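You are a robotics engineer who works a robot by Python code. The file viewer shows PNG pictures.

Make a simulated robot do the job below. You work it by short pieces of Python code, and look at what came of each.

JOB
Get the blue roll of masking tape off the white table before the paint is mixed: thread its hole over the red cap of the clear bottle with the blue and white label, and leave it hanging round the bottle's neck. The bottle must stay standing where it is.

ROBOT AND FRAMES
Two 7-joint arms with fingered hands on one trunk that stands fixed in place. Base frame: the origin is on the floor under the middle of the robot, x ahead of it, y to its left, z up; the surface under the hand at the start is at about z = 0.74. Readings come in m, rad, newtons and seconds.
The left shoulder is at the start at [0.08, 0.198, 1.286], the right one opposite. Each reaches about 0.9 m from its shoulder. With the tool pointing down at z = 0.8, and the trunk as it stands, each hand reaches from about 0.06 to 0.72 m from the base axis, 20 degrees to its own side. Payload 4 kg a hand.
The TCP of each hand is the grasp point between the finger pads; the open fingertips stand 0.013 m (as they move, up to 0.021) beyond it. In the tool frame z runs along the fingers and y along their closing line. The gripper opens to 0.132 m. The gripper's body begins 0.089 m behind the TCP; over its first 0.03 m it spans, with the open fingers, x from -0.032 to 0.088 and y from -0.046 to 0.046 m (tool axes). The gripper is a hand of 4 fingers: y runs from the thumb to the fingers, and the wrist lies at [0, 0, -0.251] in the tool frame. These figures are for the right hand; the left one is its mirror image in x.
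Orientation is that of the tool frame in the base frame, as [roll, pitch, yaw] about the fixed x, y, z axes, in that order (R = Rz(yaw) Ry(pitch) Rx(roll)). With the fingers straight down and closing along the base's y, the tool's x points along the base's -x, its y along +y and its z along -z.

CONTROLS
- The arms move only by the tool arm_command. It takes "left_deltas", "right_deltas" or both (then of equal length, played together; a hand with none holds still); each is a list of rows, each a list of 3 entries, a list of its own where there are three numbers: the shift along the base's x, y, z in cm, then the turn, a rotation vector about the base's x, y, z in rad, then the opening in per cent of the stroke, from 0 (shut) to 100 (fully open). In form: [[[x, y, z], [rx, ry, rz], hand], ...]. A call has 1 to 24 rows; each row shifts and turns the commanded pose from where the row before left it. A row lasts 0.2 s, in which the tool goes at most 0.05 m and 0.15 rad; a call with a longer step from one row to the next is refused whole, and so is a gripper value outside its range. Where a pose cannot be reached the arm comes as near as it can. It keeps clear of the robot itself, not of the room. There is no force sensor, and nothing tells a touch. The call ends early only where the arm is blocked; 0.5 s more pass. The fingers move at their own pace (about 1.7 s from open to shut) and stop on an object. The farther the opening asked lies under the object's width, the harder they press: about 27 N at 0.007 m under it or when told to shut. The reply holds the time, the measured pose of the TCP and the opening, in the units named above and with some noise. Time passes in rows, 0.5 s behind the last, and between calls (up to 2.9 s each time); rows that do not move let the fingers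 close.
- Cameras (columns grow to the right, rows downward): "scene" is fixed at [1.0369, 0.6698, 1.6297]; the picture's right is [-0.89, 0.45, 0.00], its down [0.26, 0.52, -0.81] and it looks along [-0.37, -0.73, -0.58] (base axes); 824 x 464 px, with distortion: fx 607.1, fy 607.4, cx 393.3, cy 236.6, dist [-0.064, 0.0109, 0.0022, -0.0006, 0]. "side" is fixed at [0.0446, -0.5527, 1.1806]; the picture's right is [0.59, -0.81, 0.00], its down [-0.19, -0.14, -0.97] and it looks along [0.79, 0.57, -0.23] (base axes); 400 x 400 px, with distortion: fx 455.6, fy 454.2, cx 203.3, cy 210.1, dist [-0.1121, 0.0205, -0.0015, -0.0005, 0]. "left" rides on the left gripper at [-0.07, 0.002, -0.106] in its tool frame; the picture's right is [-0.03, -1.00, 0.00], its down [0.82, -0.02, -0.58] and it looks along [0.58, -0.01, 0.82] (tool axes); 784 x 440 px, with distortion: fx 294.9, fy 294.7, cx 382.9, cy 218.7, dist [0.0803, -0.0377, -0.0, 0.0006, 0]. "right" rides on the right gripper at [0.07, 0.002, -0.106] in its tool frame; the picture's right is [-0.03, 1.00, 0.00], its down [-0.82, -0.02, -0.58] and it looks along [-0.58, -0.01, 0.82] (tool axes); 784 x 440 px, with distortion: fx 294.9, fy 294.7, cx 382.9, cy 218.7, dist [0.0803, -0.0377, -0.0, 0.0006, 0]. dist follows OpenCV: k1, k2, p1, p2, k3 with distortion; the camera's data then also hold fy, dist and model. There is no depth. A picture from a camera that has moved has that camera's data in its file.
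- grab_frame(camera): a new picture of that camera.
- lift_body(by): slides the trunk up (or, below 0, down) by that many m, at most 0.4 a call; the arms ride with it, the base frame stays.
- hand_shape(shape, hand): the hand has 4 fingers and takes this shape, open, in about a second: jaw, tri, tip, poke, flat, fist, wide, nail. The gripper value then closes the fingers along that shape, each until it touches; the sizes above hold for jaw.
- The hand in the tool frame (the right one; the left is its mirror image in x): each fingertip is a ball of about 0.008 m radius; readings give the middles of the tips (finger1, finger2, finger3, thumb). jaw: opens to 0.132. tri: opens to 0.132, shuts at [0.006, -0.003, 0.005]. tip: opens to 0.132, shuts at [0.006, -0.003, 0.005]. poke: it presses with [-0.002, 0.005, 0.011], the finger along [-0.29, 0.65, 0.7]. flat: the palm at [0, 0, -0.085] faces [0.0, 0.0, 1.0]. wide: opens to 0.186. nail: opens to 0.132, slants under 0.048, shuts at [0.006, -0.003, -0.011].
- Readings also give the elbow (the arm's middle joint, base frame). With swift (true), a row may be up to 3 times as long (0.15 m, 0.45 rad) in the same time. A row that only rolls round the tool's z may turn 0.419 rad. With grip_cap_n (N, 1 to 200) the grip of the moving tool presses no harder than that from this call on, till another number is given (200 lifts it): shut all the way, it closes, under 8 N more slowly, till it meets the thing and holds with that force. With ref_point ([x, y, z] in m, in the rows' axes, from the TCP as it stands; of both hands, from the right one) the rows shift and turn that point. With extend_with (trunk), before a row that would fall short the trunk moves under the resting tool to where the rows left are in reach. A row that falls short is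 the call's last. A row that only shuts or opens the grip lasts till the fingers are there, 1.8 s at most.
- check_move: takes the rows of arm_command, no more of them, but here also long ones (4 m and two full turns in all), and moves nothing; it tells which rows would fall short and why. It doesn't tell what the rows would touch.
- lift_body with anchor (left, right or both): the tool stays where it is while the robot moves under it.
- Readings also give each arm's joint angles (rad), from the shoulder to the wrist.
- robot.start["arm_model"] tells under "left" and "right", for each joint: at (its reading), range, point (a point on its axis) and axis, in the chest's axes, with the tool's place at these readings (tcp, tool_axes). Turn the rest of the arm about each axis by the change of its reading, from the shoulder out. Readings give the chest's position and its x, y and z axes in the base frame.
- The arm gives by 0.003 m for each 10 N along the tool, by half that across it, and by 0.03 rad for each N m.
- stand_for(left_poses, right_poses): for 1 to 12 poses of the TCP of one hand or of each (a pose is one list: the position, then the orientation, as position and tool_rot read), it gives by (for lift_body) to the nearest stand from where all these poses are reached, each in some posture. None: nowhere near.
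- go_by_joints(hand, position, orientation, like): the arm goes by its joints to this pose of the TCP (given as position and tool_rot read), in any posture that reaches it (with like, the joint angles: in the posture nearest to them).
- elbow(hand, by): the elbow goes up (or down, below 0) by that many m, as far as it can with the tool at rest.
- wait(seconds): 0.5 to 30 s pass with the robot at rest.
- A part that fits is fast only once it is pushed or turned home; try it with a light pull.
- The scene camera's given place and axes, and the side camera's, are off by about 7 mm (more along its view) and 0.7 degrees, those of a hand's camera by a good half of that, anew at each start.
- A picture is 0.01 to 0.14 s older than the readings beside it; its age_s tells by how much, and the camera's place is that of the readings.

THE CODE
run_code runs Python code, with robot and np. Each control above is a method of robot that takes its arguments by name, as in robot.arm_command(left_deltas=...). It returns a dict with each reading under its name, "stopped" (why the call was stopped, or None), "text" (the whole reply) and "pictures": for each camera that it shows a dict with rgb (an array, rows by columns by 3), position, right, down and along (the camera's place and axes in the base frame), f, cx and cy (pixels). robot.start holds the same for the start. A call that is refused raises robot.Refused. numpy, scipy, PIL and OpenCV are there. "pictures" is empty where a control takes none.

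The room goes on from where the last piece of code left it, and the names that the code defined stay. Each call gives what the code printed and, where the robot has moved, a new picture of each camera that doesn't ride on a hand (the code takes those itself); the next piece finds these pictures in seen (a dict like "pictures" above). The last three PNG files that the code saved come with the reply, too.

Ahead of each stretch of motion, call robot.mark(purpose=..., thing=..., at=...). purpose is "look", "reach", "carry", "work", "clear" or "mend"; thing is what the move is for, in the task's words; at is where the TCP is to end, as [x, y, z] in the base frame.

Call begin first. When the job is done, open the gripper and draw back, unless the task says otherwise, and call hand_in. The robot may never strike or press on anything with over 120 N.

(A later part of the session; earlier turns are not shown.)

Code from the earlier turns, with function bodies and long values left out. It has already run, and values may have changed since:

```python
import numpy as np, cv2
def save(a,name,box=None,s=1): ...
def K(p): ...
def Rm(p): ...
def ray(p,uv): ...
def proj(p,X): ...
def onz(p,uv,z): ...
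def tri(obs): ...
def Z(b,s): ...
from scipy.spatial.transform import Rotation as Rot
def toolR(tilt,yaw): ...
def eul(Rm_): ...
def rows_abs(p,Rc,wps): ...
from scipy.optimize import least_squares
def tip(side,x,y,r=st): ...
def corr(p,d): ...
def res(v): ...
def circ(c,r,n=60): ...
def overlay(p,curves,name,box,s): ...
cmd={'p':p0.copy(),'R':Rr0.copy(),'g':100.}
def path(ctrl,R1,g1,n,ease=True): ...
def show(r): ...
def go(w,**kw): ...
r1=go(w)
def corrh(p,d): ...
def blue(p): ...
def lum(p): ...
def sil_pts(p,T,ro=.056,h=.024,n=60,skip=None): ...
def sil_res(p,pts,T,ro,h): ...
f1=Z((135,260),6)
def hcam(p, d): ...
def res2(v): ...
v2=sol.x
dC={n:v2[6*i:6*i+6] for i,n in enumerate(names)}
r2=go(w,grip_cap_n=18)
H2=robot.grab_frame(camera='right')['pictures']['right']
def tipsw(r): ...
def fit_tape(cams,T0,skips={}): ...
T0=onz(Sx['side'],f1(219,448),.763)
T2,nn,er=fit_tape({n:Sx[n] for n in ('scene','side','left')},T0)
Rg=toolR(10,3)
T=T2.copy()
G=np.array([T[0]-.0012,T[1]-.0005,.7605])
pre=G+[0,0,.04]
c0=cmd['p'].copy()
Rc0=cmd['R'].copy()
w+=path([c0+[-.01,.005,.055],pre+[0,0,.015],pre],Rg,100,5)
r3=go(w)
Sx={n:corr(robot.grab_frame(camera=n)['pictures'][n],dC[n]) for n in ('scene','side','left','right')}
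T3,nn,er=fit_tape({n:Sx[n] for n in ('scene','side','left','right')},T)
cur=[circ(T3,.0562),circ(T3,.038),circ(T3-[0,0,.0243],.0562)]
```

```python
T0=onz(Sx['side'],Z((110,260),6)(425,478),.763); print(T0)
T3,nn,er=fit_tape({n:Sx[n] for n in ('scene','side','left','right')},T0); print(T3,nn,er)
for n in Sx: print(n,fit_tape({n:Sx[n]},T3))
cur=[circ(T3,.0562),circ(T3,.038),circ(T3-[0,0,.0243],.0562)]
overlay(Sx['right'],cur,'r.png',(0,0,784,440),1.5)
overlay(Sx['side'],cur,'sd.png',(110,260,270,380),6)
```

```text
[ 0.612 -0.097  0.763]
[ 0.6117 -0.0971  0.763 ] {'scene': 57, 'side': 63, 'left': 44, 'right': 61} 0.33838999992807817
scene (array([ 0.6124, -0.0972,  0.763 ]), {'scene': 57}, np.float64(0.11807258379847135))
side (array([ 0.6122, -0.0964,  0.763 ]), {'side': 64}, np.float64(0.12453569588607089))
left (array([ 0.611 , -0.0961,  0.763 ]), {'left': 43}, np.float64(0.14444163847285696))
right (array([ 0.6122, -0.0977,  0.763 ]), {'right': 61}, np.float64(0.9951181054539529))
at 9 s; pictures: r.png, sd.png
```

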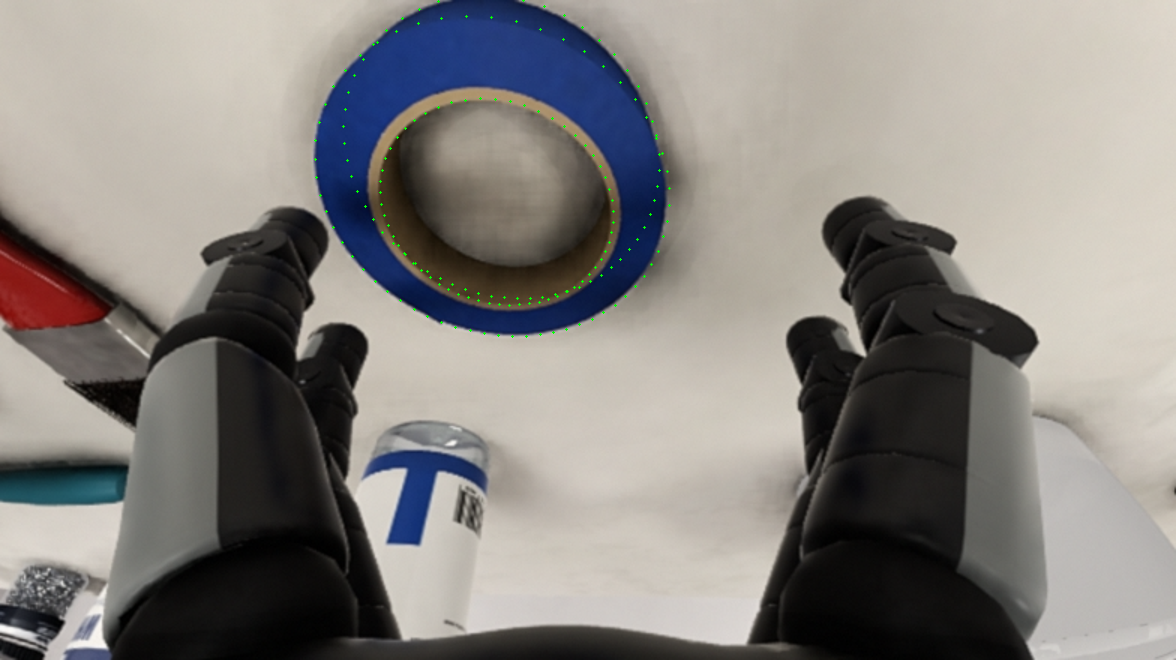

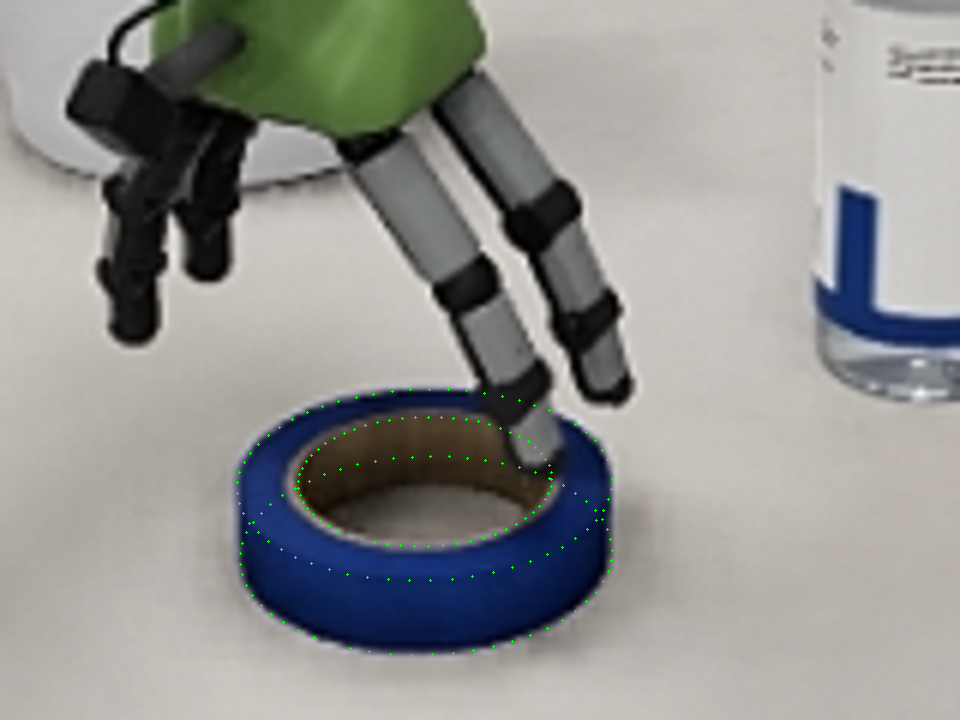

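```python
T=T3.copy()
G=np.array([T[0]-.0008,T[1]-.0002,.7608])
robot.mark(purpose='reach',thing='blue roll of masking tape',at=[float(x) for x in G])
w=path([G+[0,0,.042],G+[0,0,.04],G+[0,0,.035],G],Rg,100,8)
print(np.array([x[0] for x in w]))
r4=go(w)
print(cmd['p'],eul(cmd['R'])); print(tipsw(r4))
def cams(): return {n:corr(robot.grab_frame(camera=n)['pictures'][n],dC[n]) for n in ('scene','side','left','right')}
Sx=cams()
cur=[circ(T,.0562),circ(T,.038),circ(T-[0,0,.0243],.0562)]
overlay(Sx['right'],cur,'r.png',(0,0,784,440),1.5)
overlay(Sx['side'],cur,'sd.png',(110,270,250,385),7)
overlay(Sx['scene'],cur,'s.png',(340,270,470,390),7)
```

```text
[[ 0.6153 -0.0735  0.8007]
 [ 0.6141 -0.0802  0.8012]
 [ 0.6122 -0.0903  0.801 ]
 [ 0.611  -0.0969  0.7924]
 [ 0.6109 -0.0973  0.7803]
 [ 0.6109 -0.0973  0.77  ]
 [ 0.6109 -0.0973  0.7632]
 [ 0.6109 -0.0973  0.7608]]
t 11.3
stopped None
right_position [0.6105, -0.0965, 0.763]
right_tool_rot [3.137, 0.176, -3.089]
right_finger_gap 0.1312
right_fingertips [[0.0181, 0.0743, 0.0056], [-0.0174, 0.0743, 0.0056], [-0.0186, -0.0748, 0.0055], [0.0179, -0.0738, 0.0058]]
right_joint angles [-0.199, 0.241, 0.548, 0.834, 2.587, 1.735, 1.185]
chest position [0.005, -0.0004, 1.2878]
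left_position [0.6238, 0.1213, 1.0934]
[ 0.6109 -0.0973  0.7608] [ 3.1416  0.1745 -3.0892]
[[ 0.5897 -0.0232  0.7547]
 [ 0.6246 -0.0213  0.7609]
 [ 0.6337 -0.1702  0.7605]
 [ 0.5979 -0.171   0.7538]]
at 11 s; pictures: scene, side, r.png, sd.png, s.png
```

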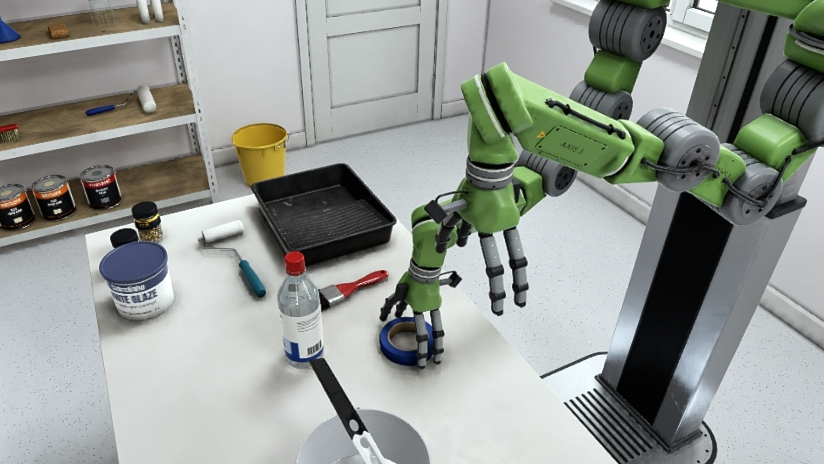

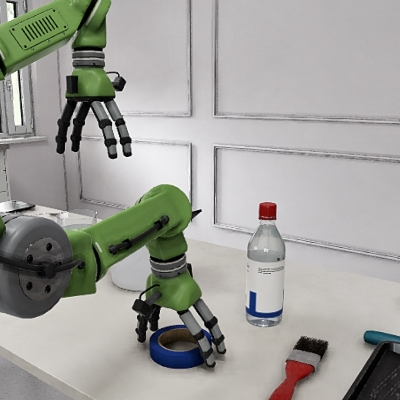

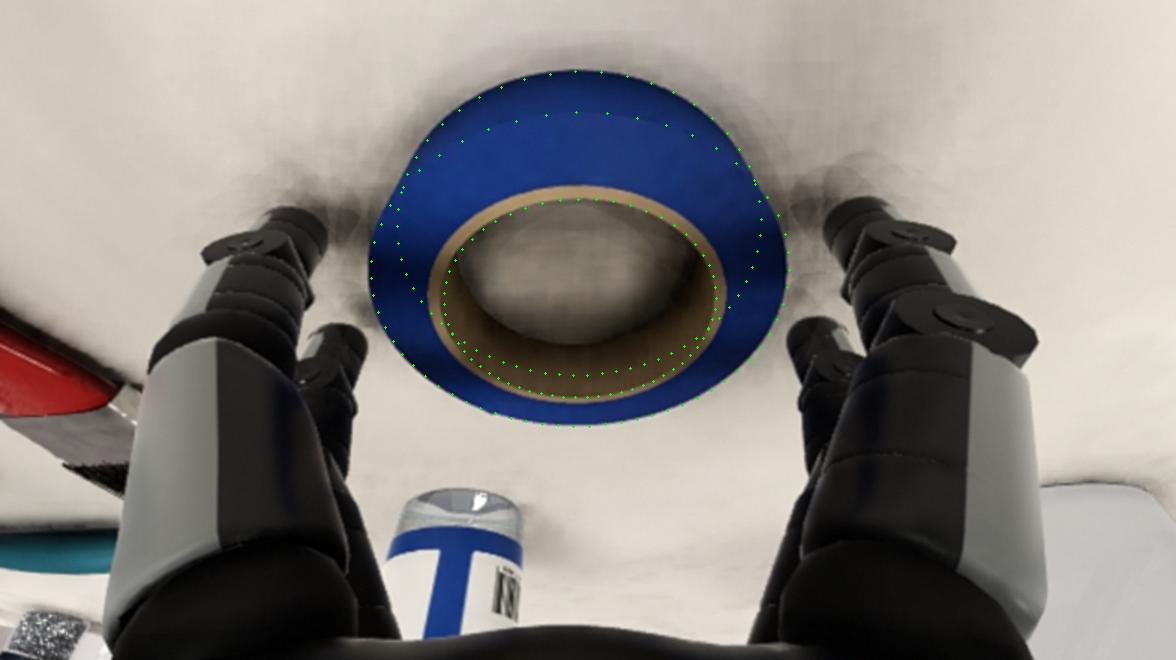

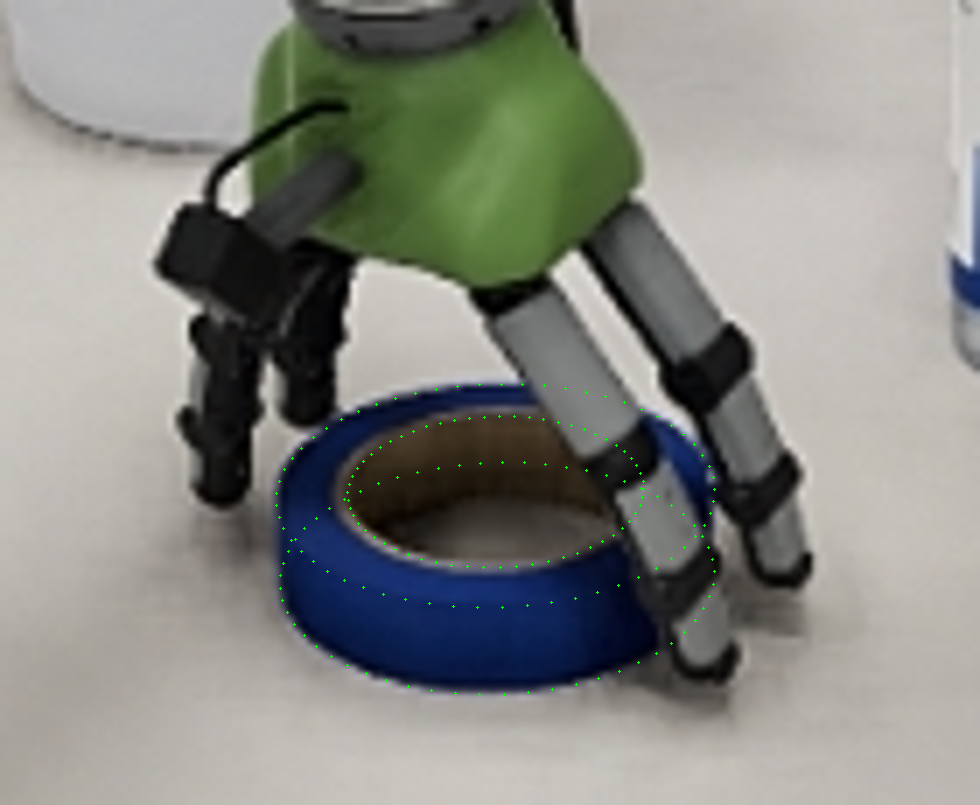

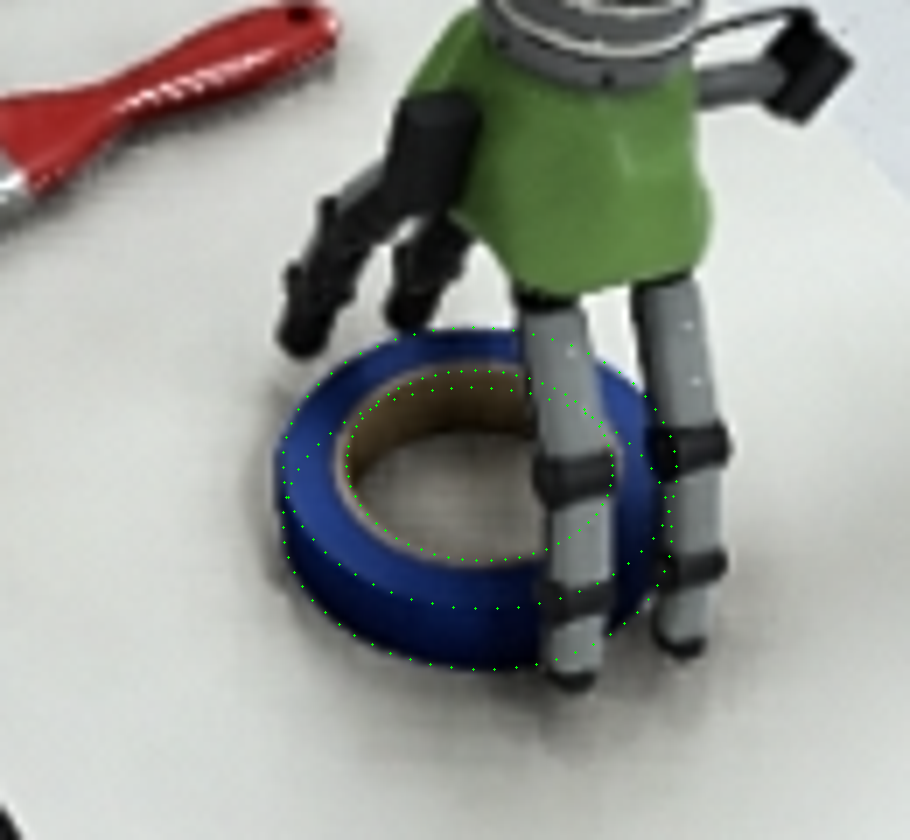

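```python
G=G-[0,0,.0025]
robot.mark(purpose='reach',thing='blue roll of masking tape',at=[float(x) for x in G])
r5=go([(G,Rg,92),(G,Rg,77)],grip_cap_n=7)
print(tipsw(r5))
Sx=cams()
overlay(Sx['right'],cur,'r.png',(0,0,784,440),1.5)
overlay(Sx['side'],cur,'sd.png',(110,270,250,385),7)
```

```text
t 13.0
stopped None
right_position [0.6094, -0.0975, 0.7591]
right_tool_rot [3.137, 0.176, -3.089]
right_finger_gap 0.1002
right_fingertips [[0.0185, 0.0593, 0.0047], [-0.018, 0.0586, 0.0057], [-0.0179, -0.059, 0.0054], [0.0176, -0.0597, 0.0046]]
right_joint angles [-0.199, 0.243, 0.541, 0.831, 2.59, 1.726, 1.19]
chest position [0.0051, -0.0005, 1.2878]
left_position [0.6238, 0.1213, 1.0934]
[[ 0.5889 -0.0392  0.7515]
 [ 0.625  -0.038   0.7569]
 [ 0.6311 -0.1554  0.7567]
 [ 0.5961 -0.158   0.7512]]
at 13 s; pictures: scene, side, r.png, sd.png
```

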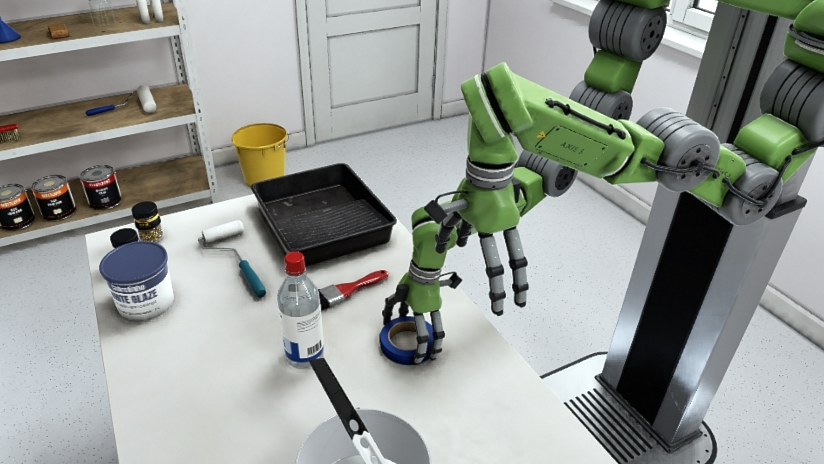

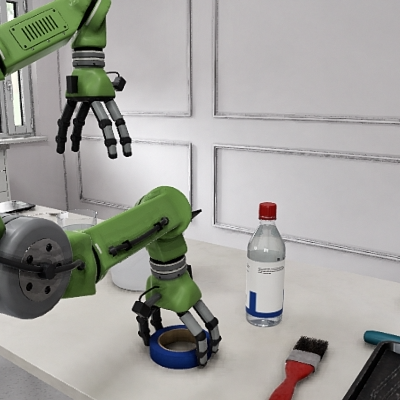

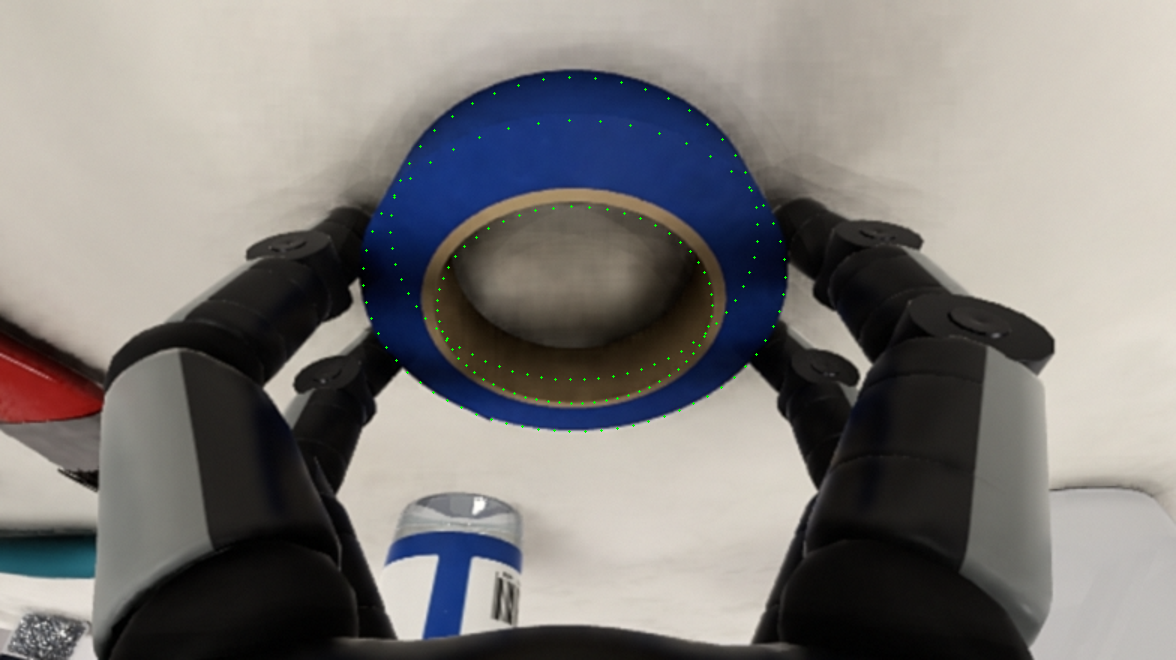

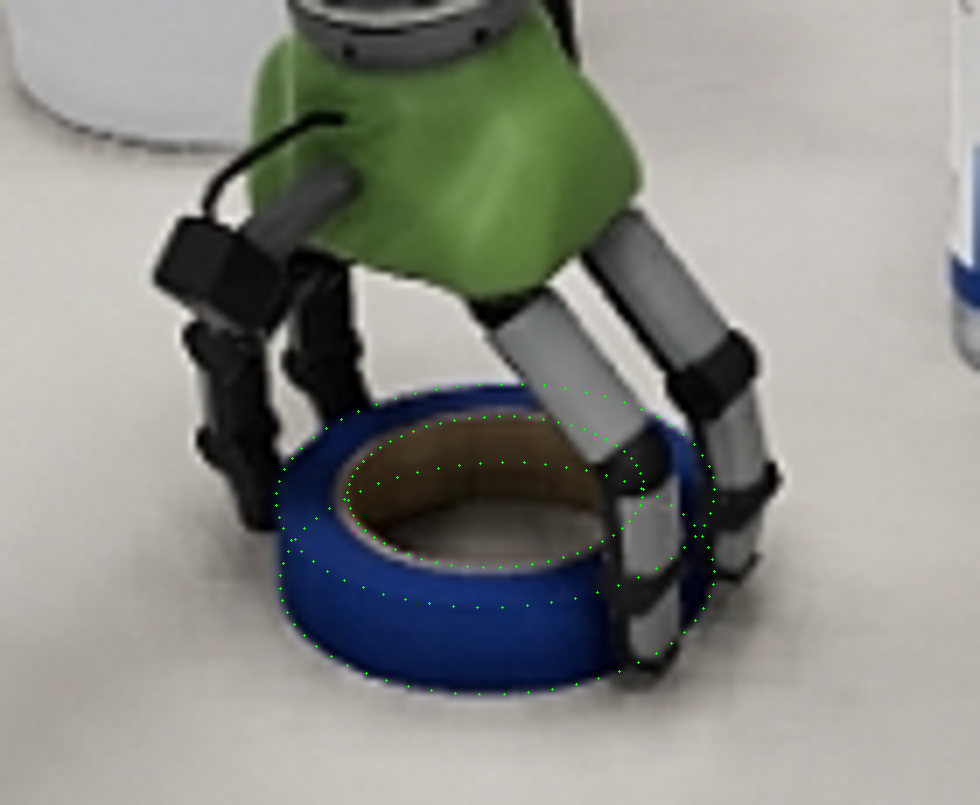

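```python
robot.mark(purpose='reach',thing='blue roll of masking tape',at=[float(x) for x in G])
r6=go([(G,Rg,70)],grip_cap_n=10)
print(tipsw(r6))
if r6['right_finger_gap']>.096 and abs(r6['right_position'][2]-.759)<.003:
    up=G+[0,0,.05]
    robot.mark(purpose='carry',thing='blue roll of masking tape',at=[float(x) for x in up])
    r6=go(path([up],Rg,70,5))
Sx=cams()
def pose(r): return np.array(r['right_position']),Rot.from_euler('xyz',r['right_tool_rot']).as_matrix()
p5,R5=pose(r5)
def held(r,curves):
    p,Rr=pose(r); return [((c-p5)@R5)@Rr.T+p for c in curves]
overlay(Sx['right'],held(r6,cur),'r.png',(0,0,784,440),1.5)
overlay(Sx['side'],held(r6,cur),'sd.png',(110,250,250,385),7)
```

```text
t 13.7
stopped None
right_position [0.6097, -0.0973, 0.7597]
right_tool_rot [3.137, 0.176, -3.089]
right_finger_gap 0.0978
right_fingertips [[0.0189, 0.0569, 0.0047], [-0.018, 0.0568, 0.0049], [-0.018, -0.0567, 0.005], [0.0183, -0.0558, 0.0049]]
right_joint angles [-0.199, 0.244, 0.541, 0.833, 2.588, 1.726, 1.19]
chest position [0.0049, -0.0004, 1.2878]
left_position [0.6237, 0.1213, 1.0935]
[[ 0.5889 -0.0414  0.752 ]
 [ 0.6252 -0.0396  0.7583]
 [ 0.6313 -0.1529  0.7577]
 [ 0.5955 -0.1539  0.7514]]
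t 15.2
stopped None
right_position [0.6095, -0.0979, 0.8086]
right_tool_rot [-3.138, 0.175, -3.089]
right_finger_gap 0.0973
right_fingertips [[0.0177, 0.0556, 0.0053], [-0.018, 0.0568, 0.0049], [-0.018, -0.0579, 0.0054], [0.0183, -0.0558, 0.0049]]
right_joint angles [-0.202, 0.202, 0.661, 0.88, 2.499, 1.908, 1.103]
chest position [0.0051, -0.0005, 1.2878]
left_position [0.6238, 0.1212, 1.0935]
at 15 s; pictures: scene, side, r.png, sd.png
```

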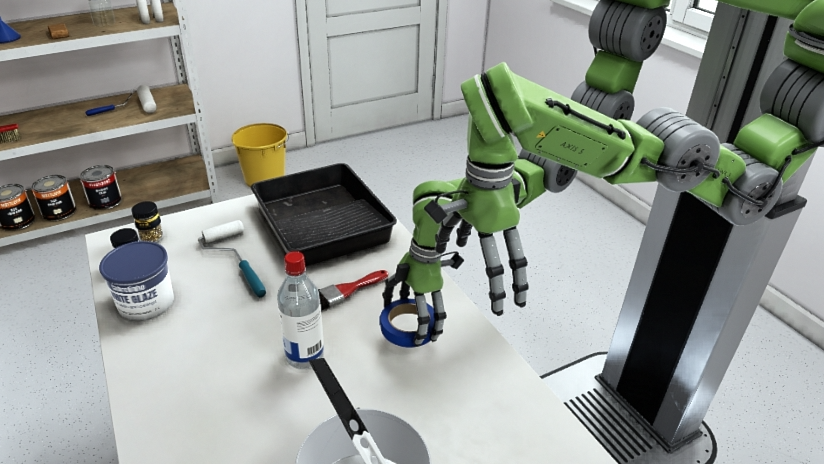

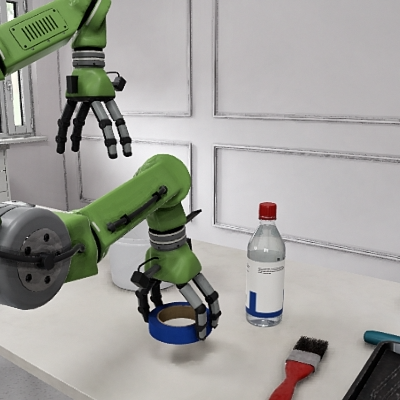

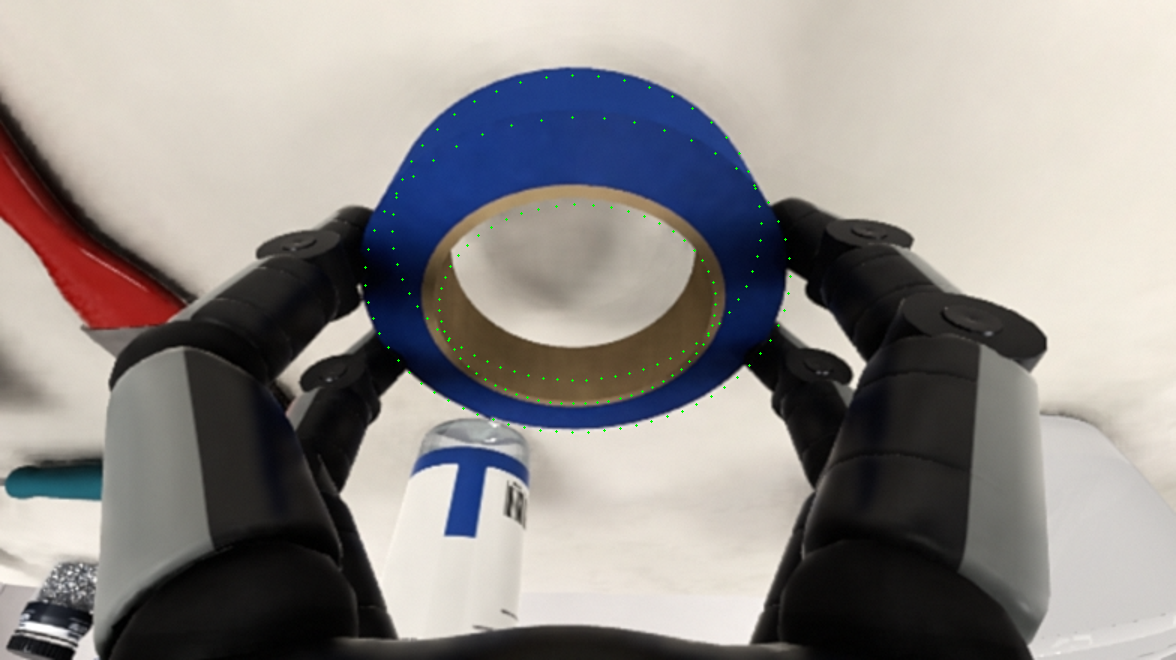

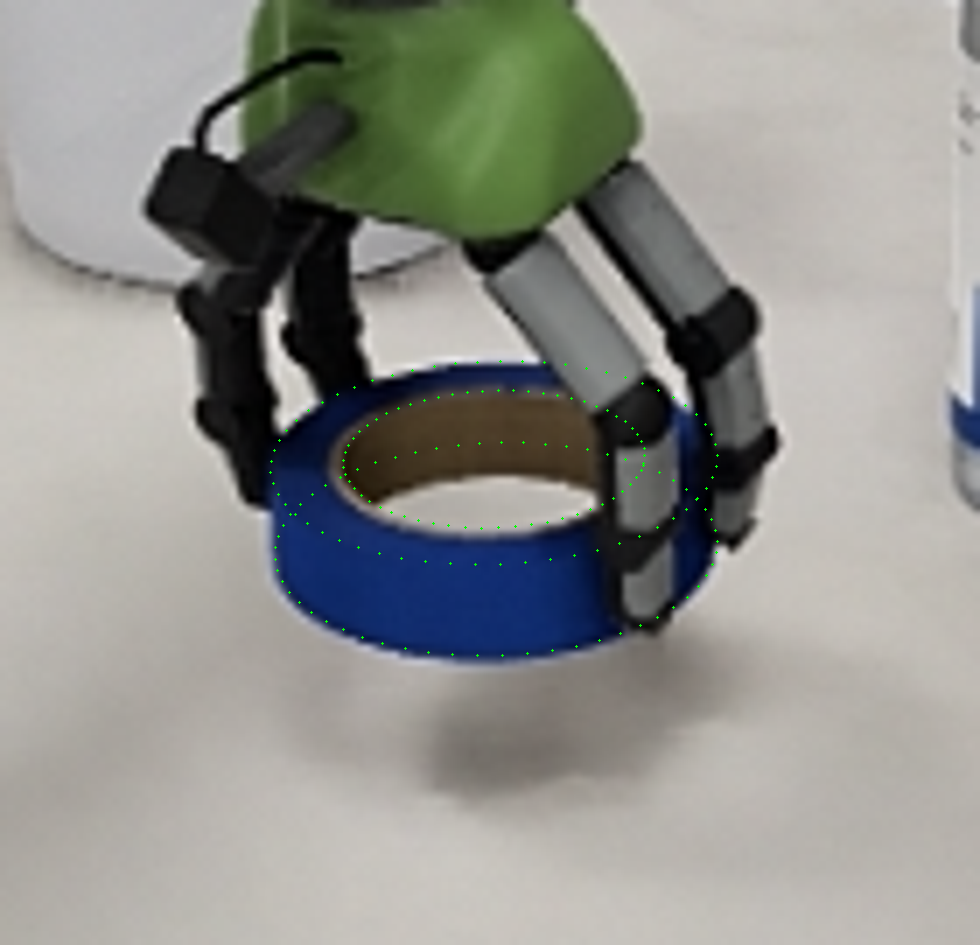

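```python
Bx=np.array([.8103,-.1598])
for t in (18,19,20,21,22,23):
    Rt=toolR(t,3)
    r=robot.check_move(right_deltas=rows_abs(cmd['p'],cmd['R'],[([.68,-.12,1.03],Rt,70),([.805,-.16,1.035],Rt,70),([.805,-.16,.98],Rt,70),([.805,-.16,.92],Rt,70)]))
    print(t,r['text'].split('\n')[0])
prof=[(.985,.017),(.955,.017),(.945,.0165),(.93,.0245),(.915,.032),(.905,.036),(.895,.038),(.88,.0385)]
cur_b=[circ([*Bx,z],r,40) for z,r in prof]
overlay(Sx['side'],cur_b,'sd.png',(235,195,300,275),12)
save(Sx['side']['rgb'],'sd2.png',(235,195,300,275),12)
```

```text
18 right hand would fall short: row 4 (row 4: the arm is stretched; short by 0.05 m and 0.0 rad; the last pose is in reach with the trunk moved by -0.1 m; with extend_with the robot looks for a place from which the rows are in reach)
19 right hand would fall short: row 4 (row 4: the arm is stretched; short by 0.02 m and 0.0 rad; the last pose is in reach with the trunk moved by -0.05 m; with extend_with the robot looks for a place from which the rows are in reach)
20 every row is in reach
21 every row is in reach
22 every row is in reach
23 every row is in reach
at 15 s; pictures: scene, side, sd.png, sd2.png
```

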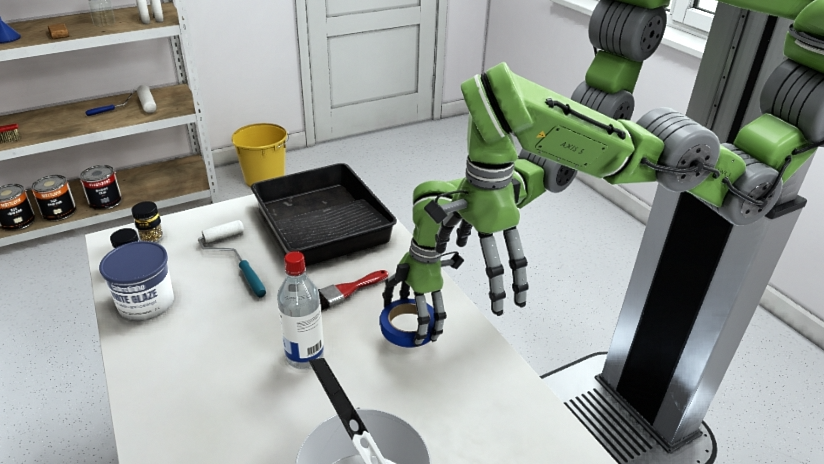

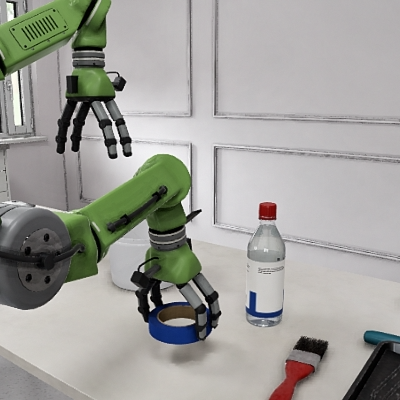

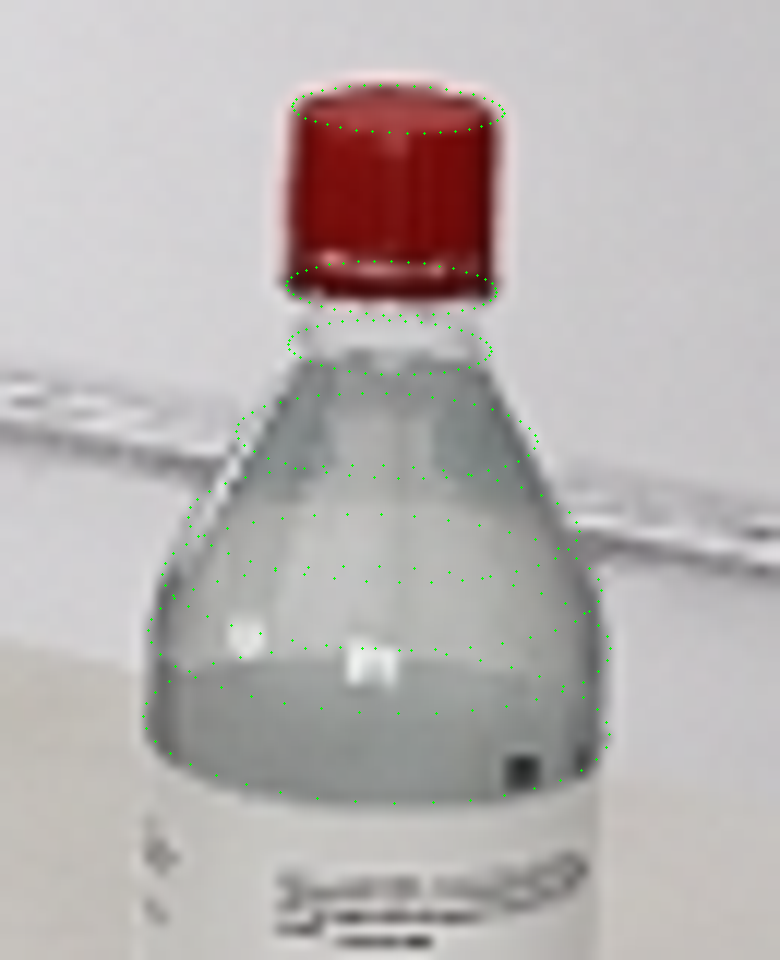

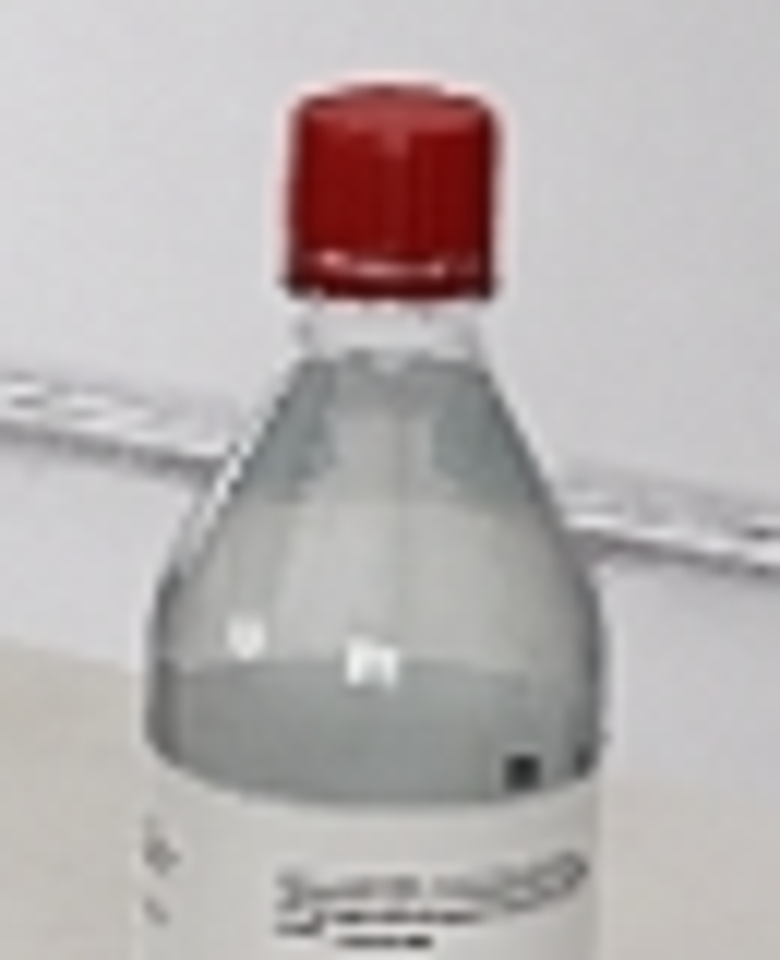

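```python
Rc=toolR(21,3)
Tt=R5.T@(T+[-.001,0,-.0005]-p5); Tn=R5.T@np.array([0,0,1.])   # tape top centre and normal in the tool frame
def tape_at(p,Rr,Tt=Tt,Tn=Tn):
    n=Rr@Tn; c=p+Rr@Tt; u=np.cross([0,1,0],n);u/=np.linalg.norm(u);v_=np.cross(n,u);t=np.linspace(0,2*np.pi,60)[:,None]
    ring=np.cos(t)*u+np.sin(t)*v_
    return [c+.0562*ring,c+.038*ring,c-.0243*n+.0562*ring,c-.0243*n+.038*ring]
zp=[.74,.88,.895,.905,.915,.93,.945,.955,.985];rp=[.038,.038,.0375,.035,.030,.0225,.0145,.017,.017]
def clear(p,Rr,**k):
    X=np.vstack(tape_at(p,Rr,**k)); d=np.linalg.norm(X[:,:2]-Bx,axis=1)-np.interp(X[:,2],zp,rp); dz=X[:,2]-.986
    return np.where(dz>0,np.hypot(np.clip(d,0,None),dz),d).min()
off=Rc@(Tt-.0243*Tn); print(off)
Hv=np.array([Bx[0]-off[0],Bx[1]-off[1],1.032])
w=path([[.615,-.10,1.0],[.68,-.135,1.085],Hv],Rc,70,16)
print(np.round([clear(p,Rr) for p,Rr,g in w],3)); print(np.array([x[0] for x in w]))
print(robot.check_move(right_deltas=rows_abs(cmd['p'],cmd['R'],w))['text'])
if min(clear(p,Rr) for p,Rr,g in w)>.013:
    robot.mark(purpose='carry',thing='blue roll of masking tape',at=[float(x) for x in Hv])
    r7=go(w)
    Sx=cams()
    cu=tape_at(*pose(r7))+[circ([*Bx,.985],.017),circ([*Bx,.895],.0375)]
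    overlay(Sx['right'],cu,'r.png',(130,0,650,440),2.2)
    overlay(Sx['side'],cu,'sd.png',(205,130,325,275),7)
    overlay(Sx['scene'],cu,'s.png',(235,170,365,310),7)
```

```text
[ 0.0053  0.0005 -0.0203]
[0.113 0.113 0.112 0.11  0.106 0.102 0.109 0.093 0.072 0.057 0.049 0.046 0.04  0.037 0.031 0.027]
[[ 0.611  -0.0973  0.8119]
 [ 0.6113 -0.0976  0.8226]
 [ 0.6122 -0.0981  0.8399]
 [ 0.614  -0.0991  0.8632]
 [ 0.6175 -0.1009  0.8915]
 [ 0.6234 -0.1038  0.9233]
 [ 0.633  -0.1082  0.9569]
 [ 0.6476 -0.1144  0.9899]
 [ 0.6687 -0.1226  1.0186]
 [ 0.6961 -0.1321  1.0384]
 [ 0.726  -0.1412  1.0468]
 [ 0.7535 -0.1486  1.0466]
 [ 0.7758 -0.154   1.0422]
 [ 0.792  -0.1576  1.0371]
 [ 0.8018 -0.1597  1.0334]
 [ 0.805  -0.1603  1.032 ]]
every row is in reach
right fingertips at the last pose, as now bent (base frame): [[0.785, -0.104, 1.022], [0.819, -0.102, 1.035], [0.825, -0.217, 1.035], [0.79, -0.216, 1.022]]
t 19.3
stopped None
right_position [0.8031, -0.1594, 1.0325]
right_tool_rot [-3.141, 0.364, -3.086]
right_finger_gap 0.0973
right_fingertips [[0.0177, 0.0556, 0.0053], [-0.018, 0.0568, 0.0049], [-0.018, -0.0579, 0.0054], [0.0183, -0.0558, 0.0049]]
right_joint angles [-0.054, 1.159, 0.232, 0.443, 2.594, 1.768, 1.019]
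chest position [0.006, 0.0004, 1.287]
left_position [0.624, 0.121, 1.0934]
at 19 s; pictures: scene, side, r.png, sd.png, s.png
```

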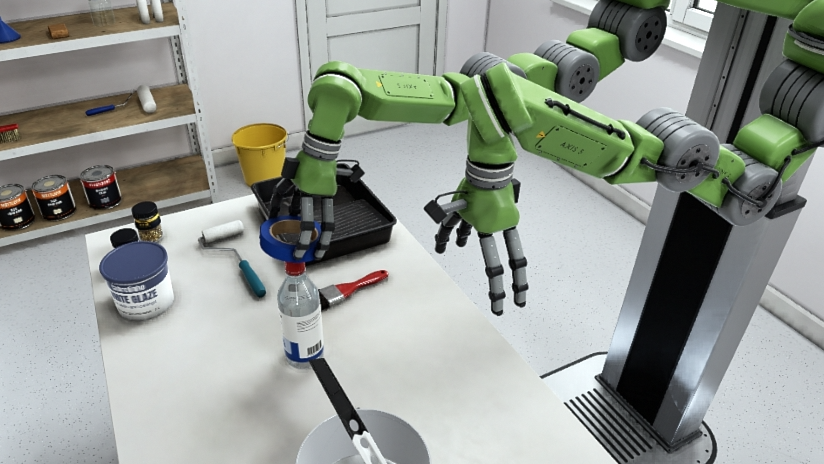

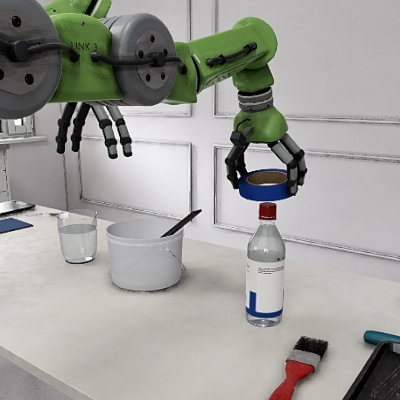

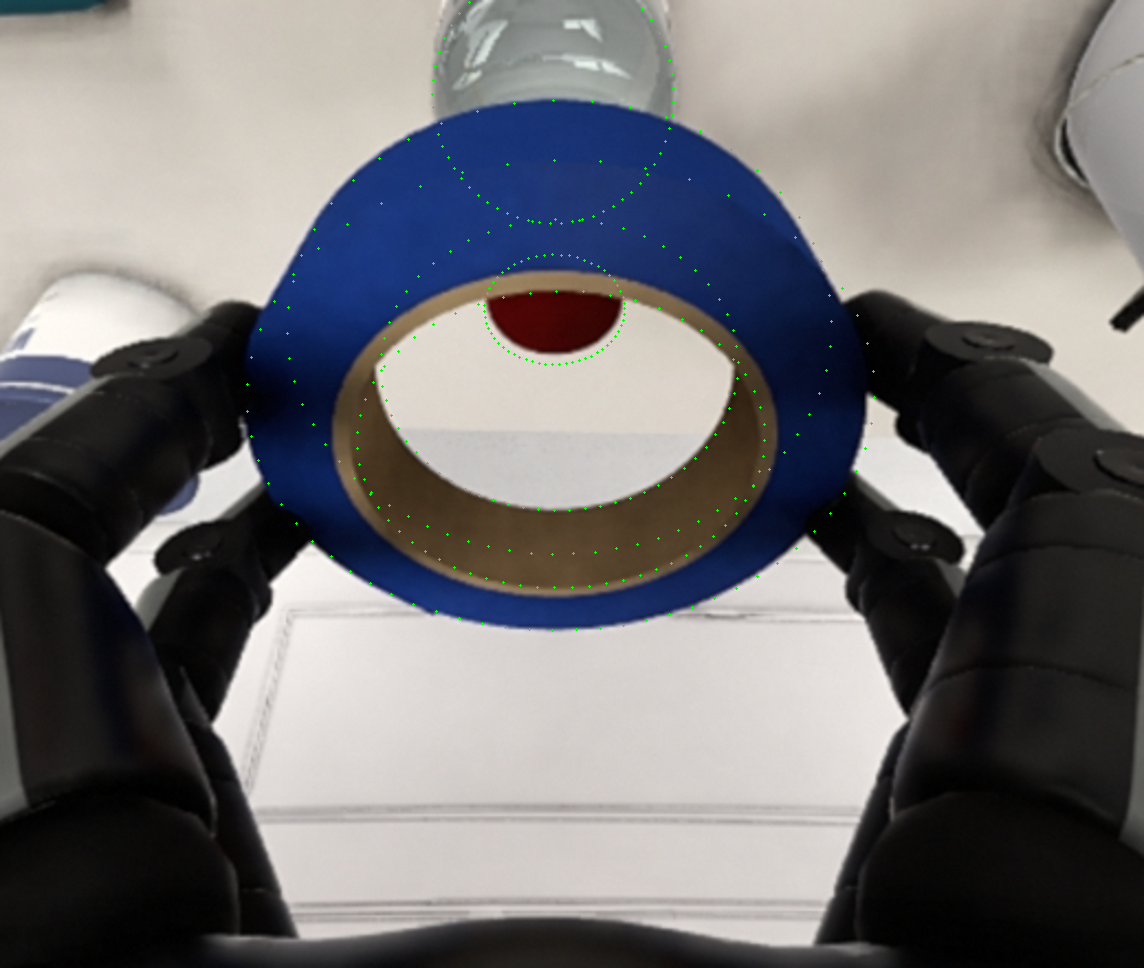

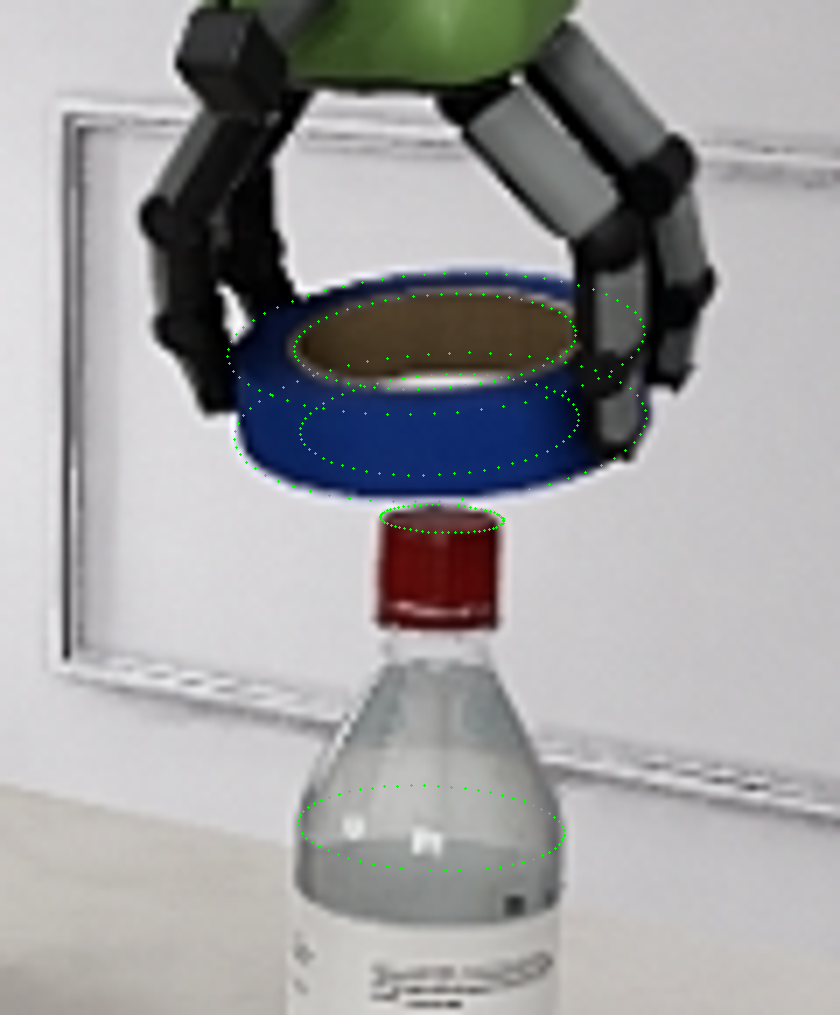

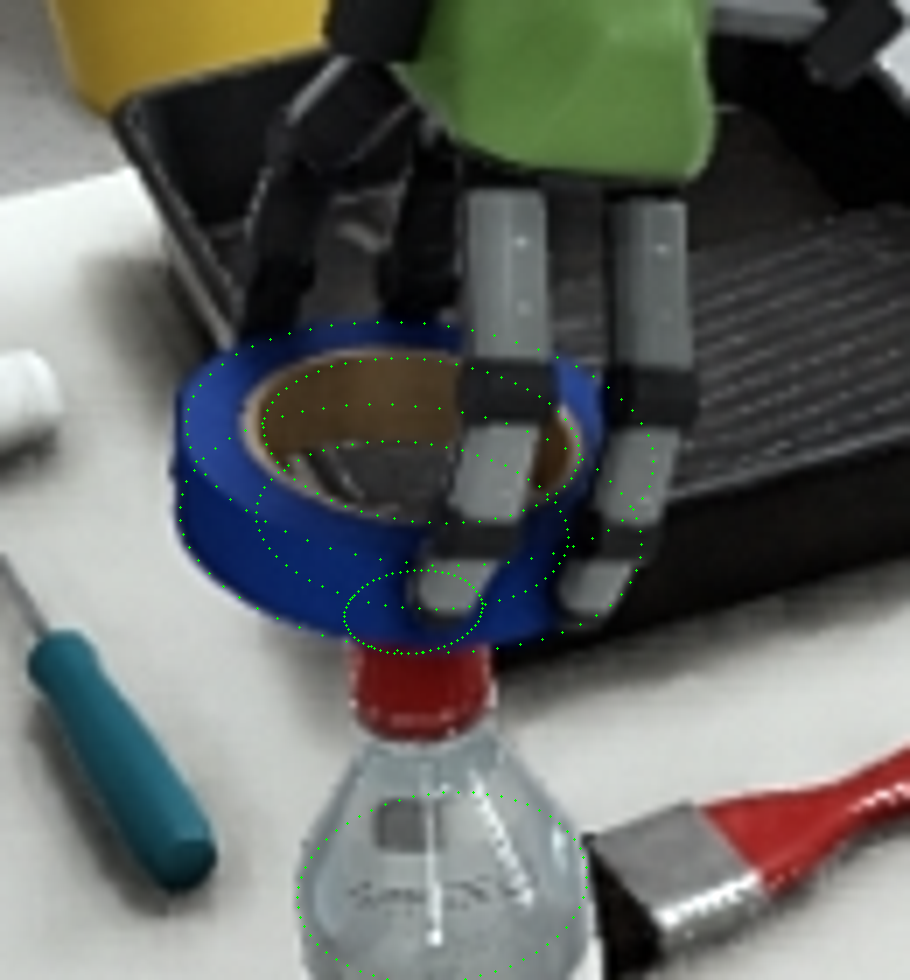

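```python
D1=np.array([Hv[0],Hv[1],.943])
w=path([D1],Rc,70,10)
print(robot.check_move(right_deltas=rows_abs(cmd['p'],cmd['R'],w))['text'])
robot.mark(purpose='carry',thing='blue roll of masking tape',at=[float(x) for x in D1])
r8=go(w)
def look(r):
    Sx=cams()
    cu=tape_at(*pose(r))+[circ([*Bx,.985],.017),circ([*Bx,.895],.0375)]
    overlay(Sx['right'],cu,'r.png',(130,0,650,440),2.2)
    overlay(Sx['side'],cu,'sd.png',(210,170,325,290),8)
    overlay(Sx['scene'],cu,'s.png',(240,215,360,335),8)
    return Sx
S8=look(r8); print(clear(*pose(r8)))
```

```text
every row is in reach
right fingertips at the last pose, as now bent (base frame): [[0.785, -0.104, 0.933], [0.819, -0.102, 0.946], [0.825, -0.217, 0.946], [0.79, -0.216, 0.933]]
t 21.6
stopped None
right_position [0.8034, -0.1597, 0.9444]
right_tool_rot [-3.139, 0.366, -3.084]
right_finger_gap 0.0973
right_fingertips [[0.0177, 0.0556, 0.0053], [-0.018, 0.0568, 0.0049], [-0.018, -0.0579, 0.0054], [0.0183, -0.0558, 0.0049]]
right_joint angles [-0.052, 1.159, 0.054, 0.435, 2.698, 1.52, 1.122]
chest position [0.0059, 0.0004, 1.2871]
left_position [0.624, 0.121, 1.0935]
0.009885197998831488
at 22 s; pictures: scene, side, r.png, sd.png, s.png
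```

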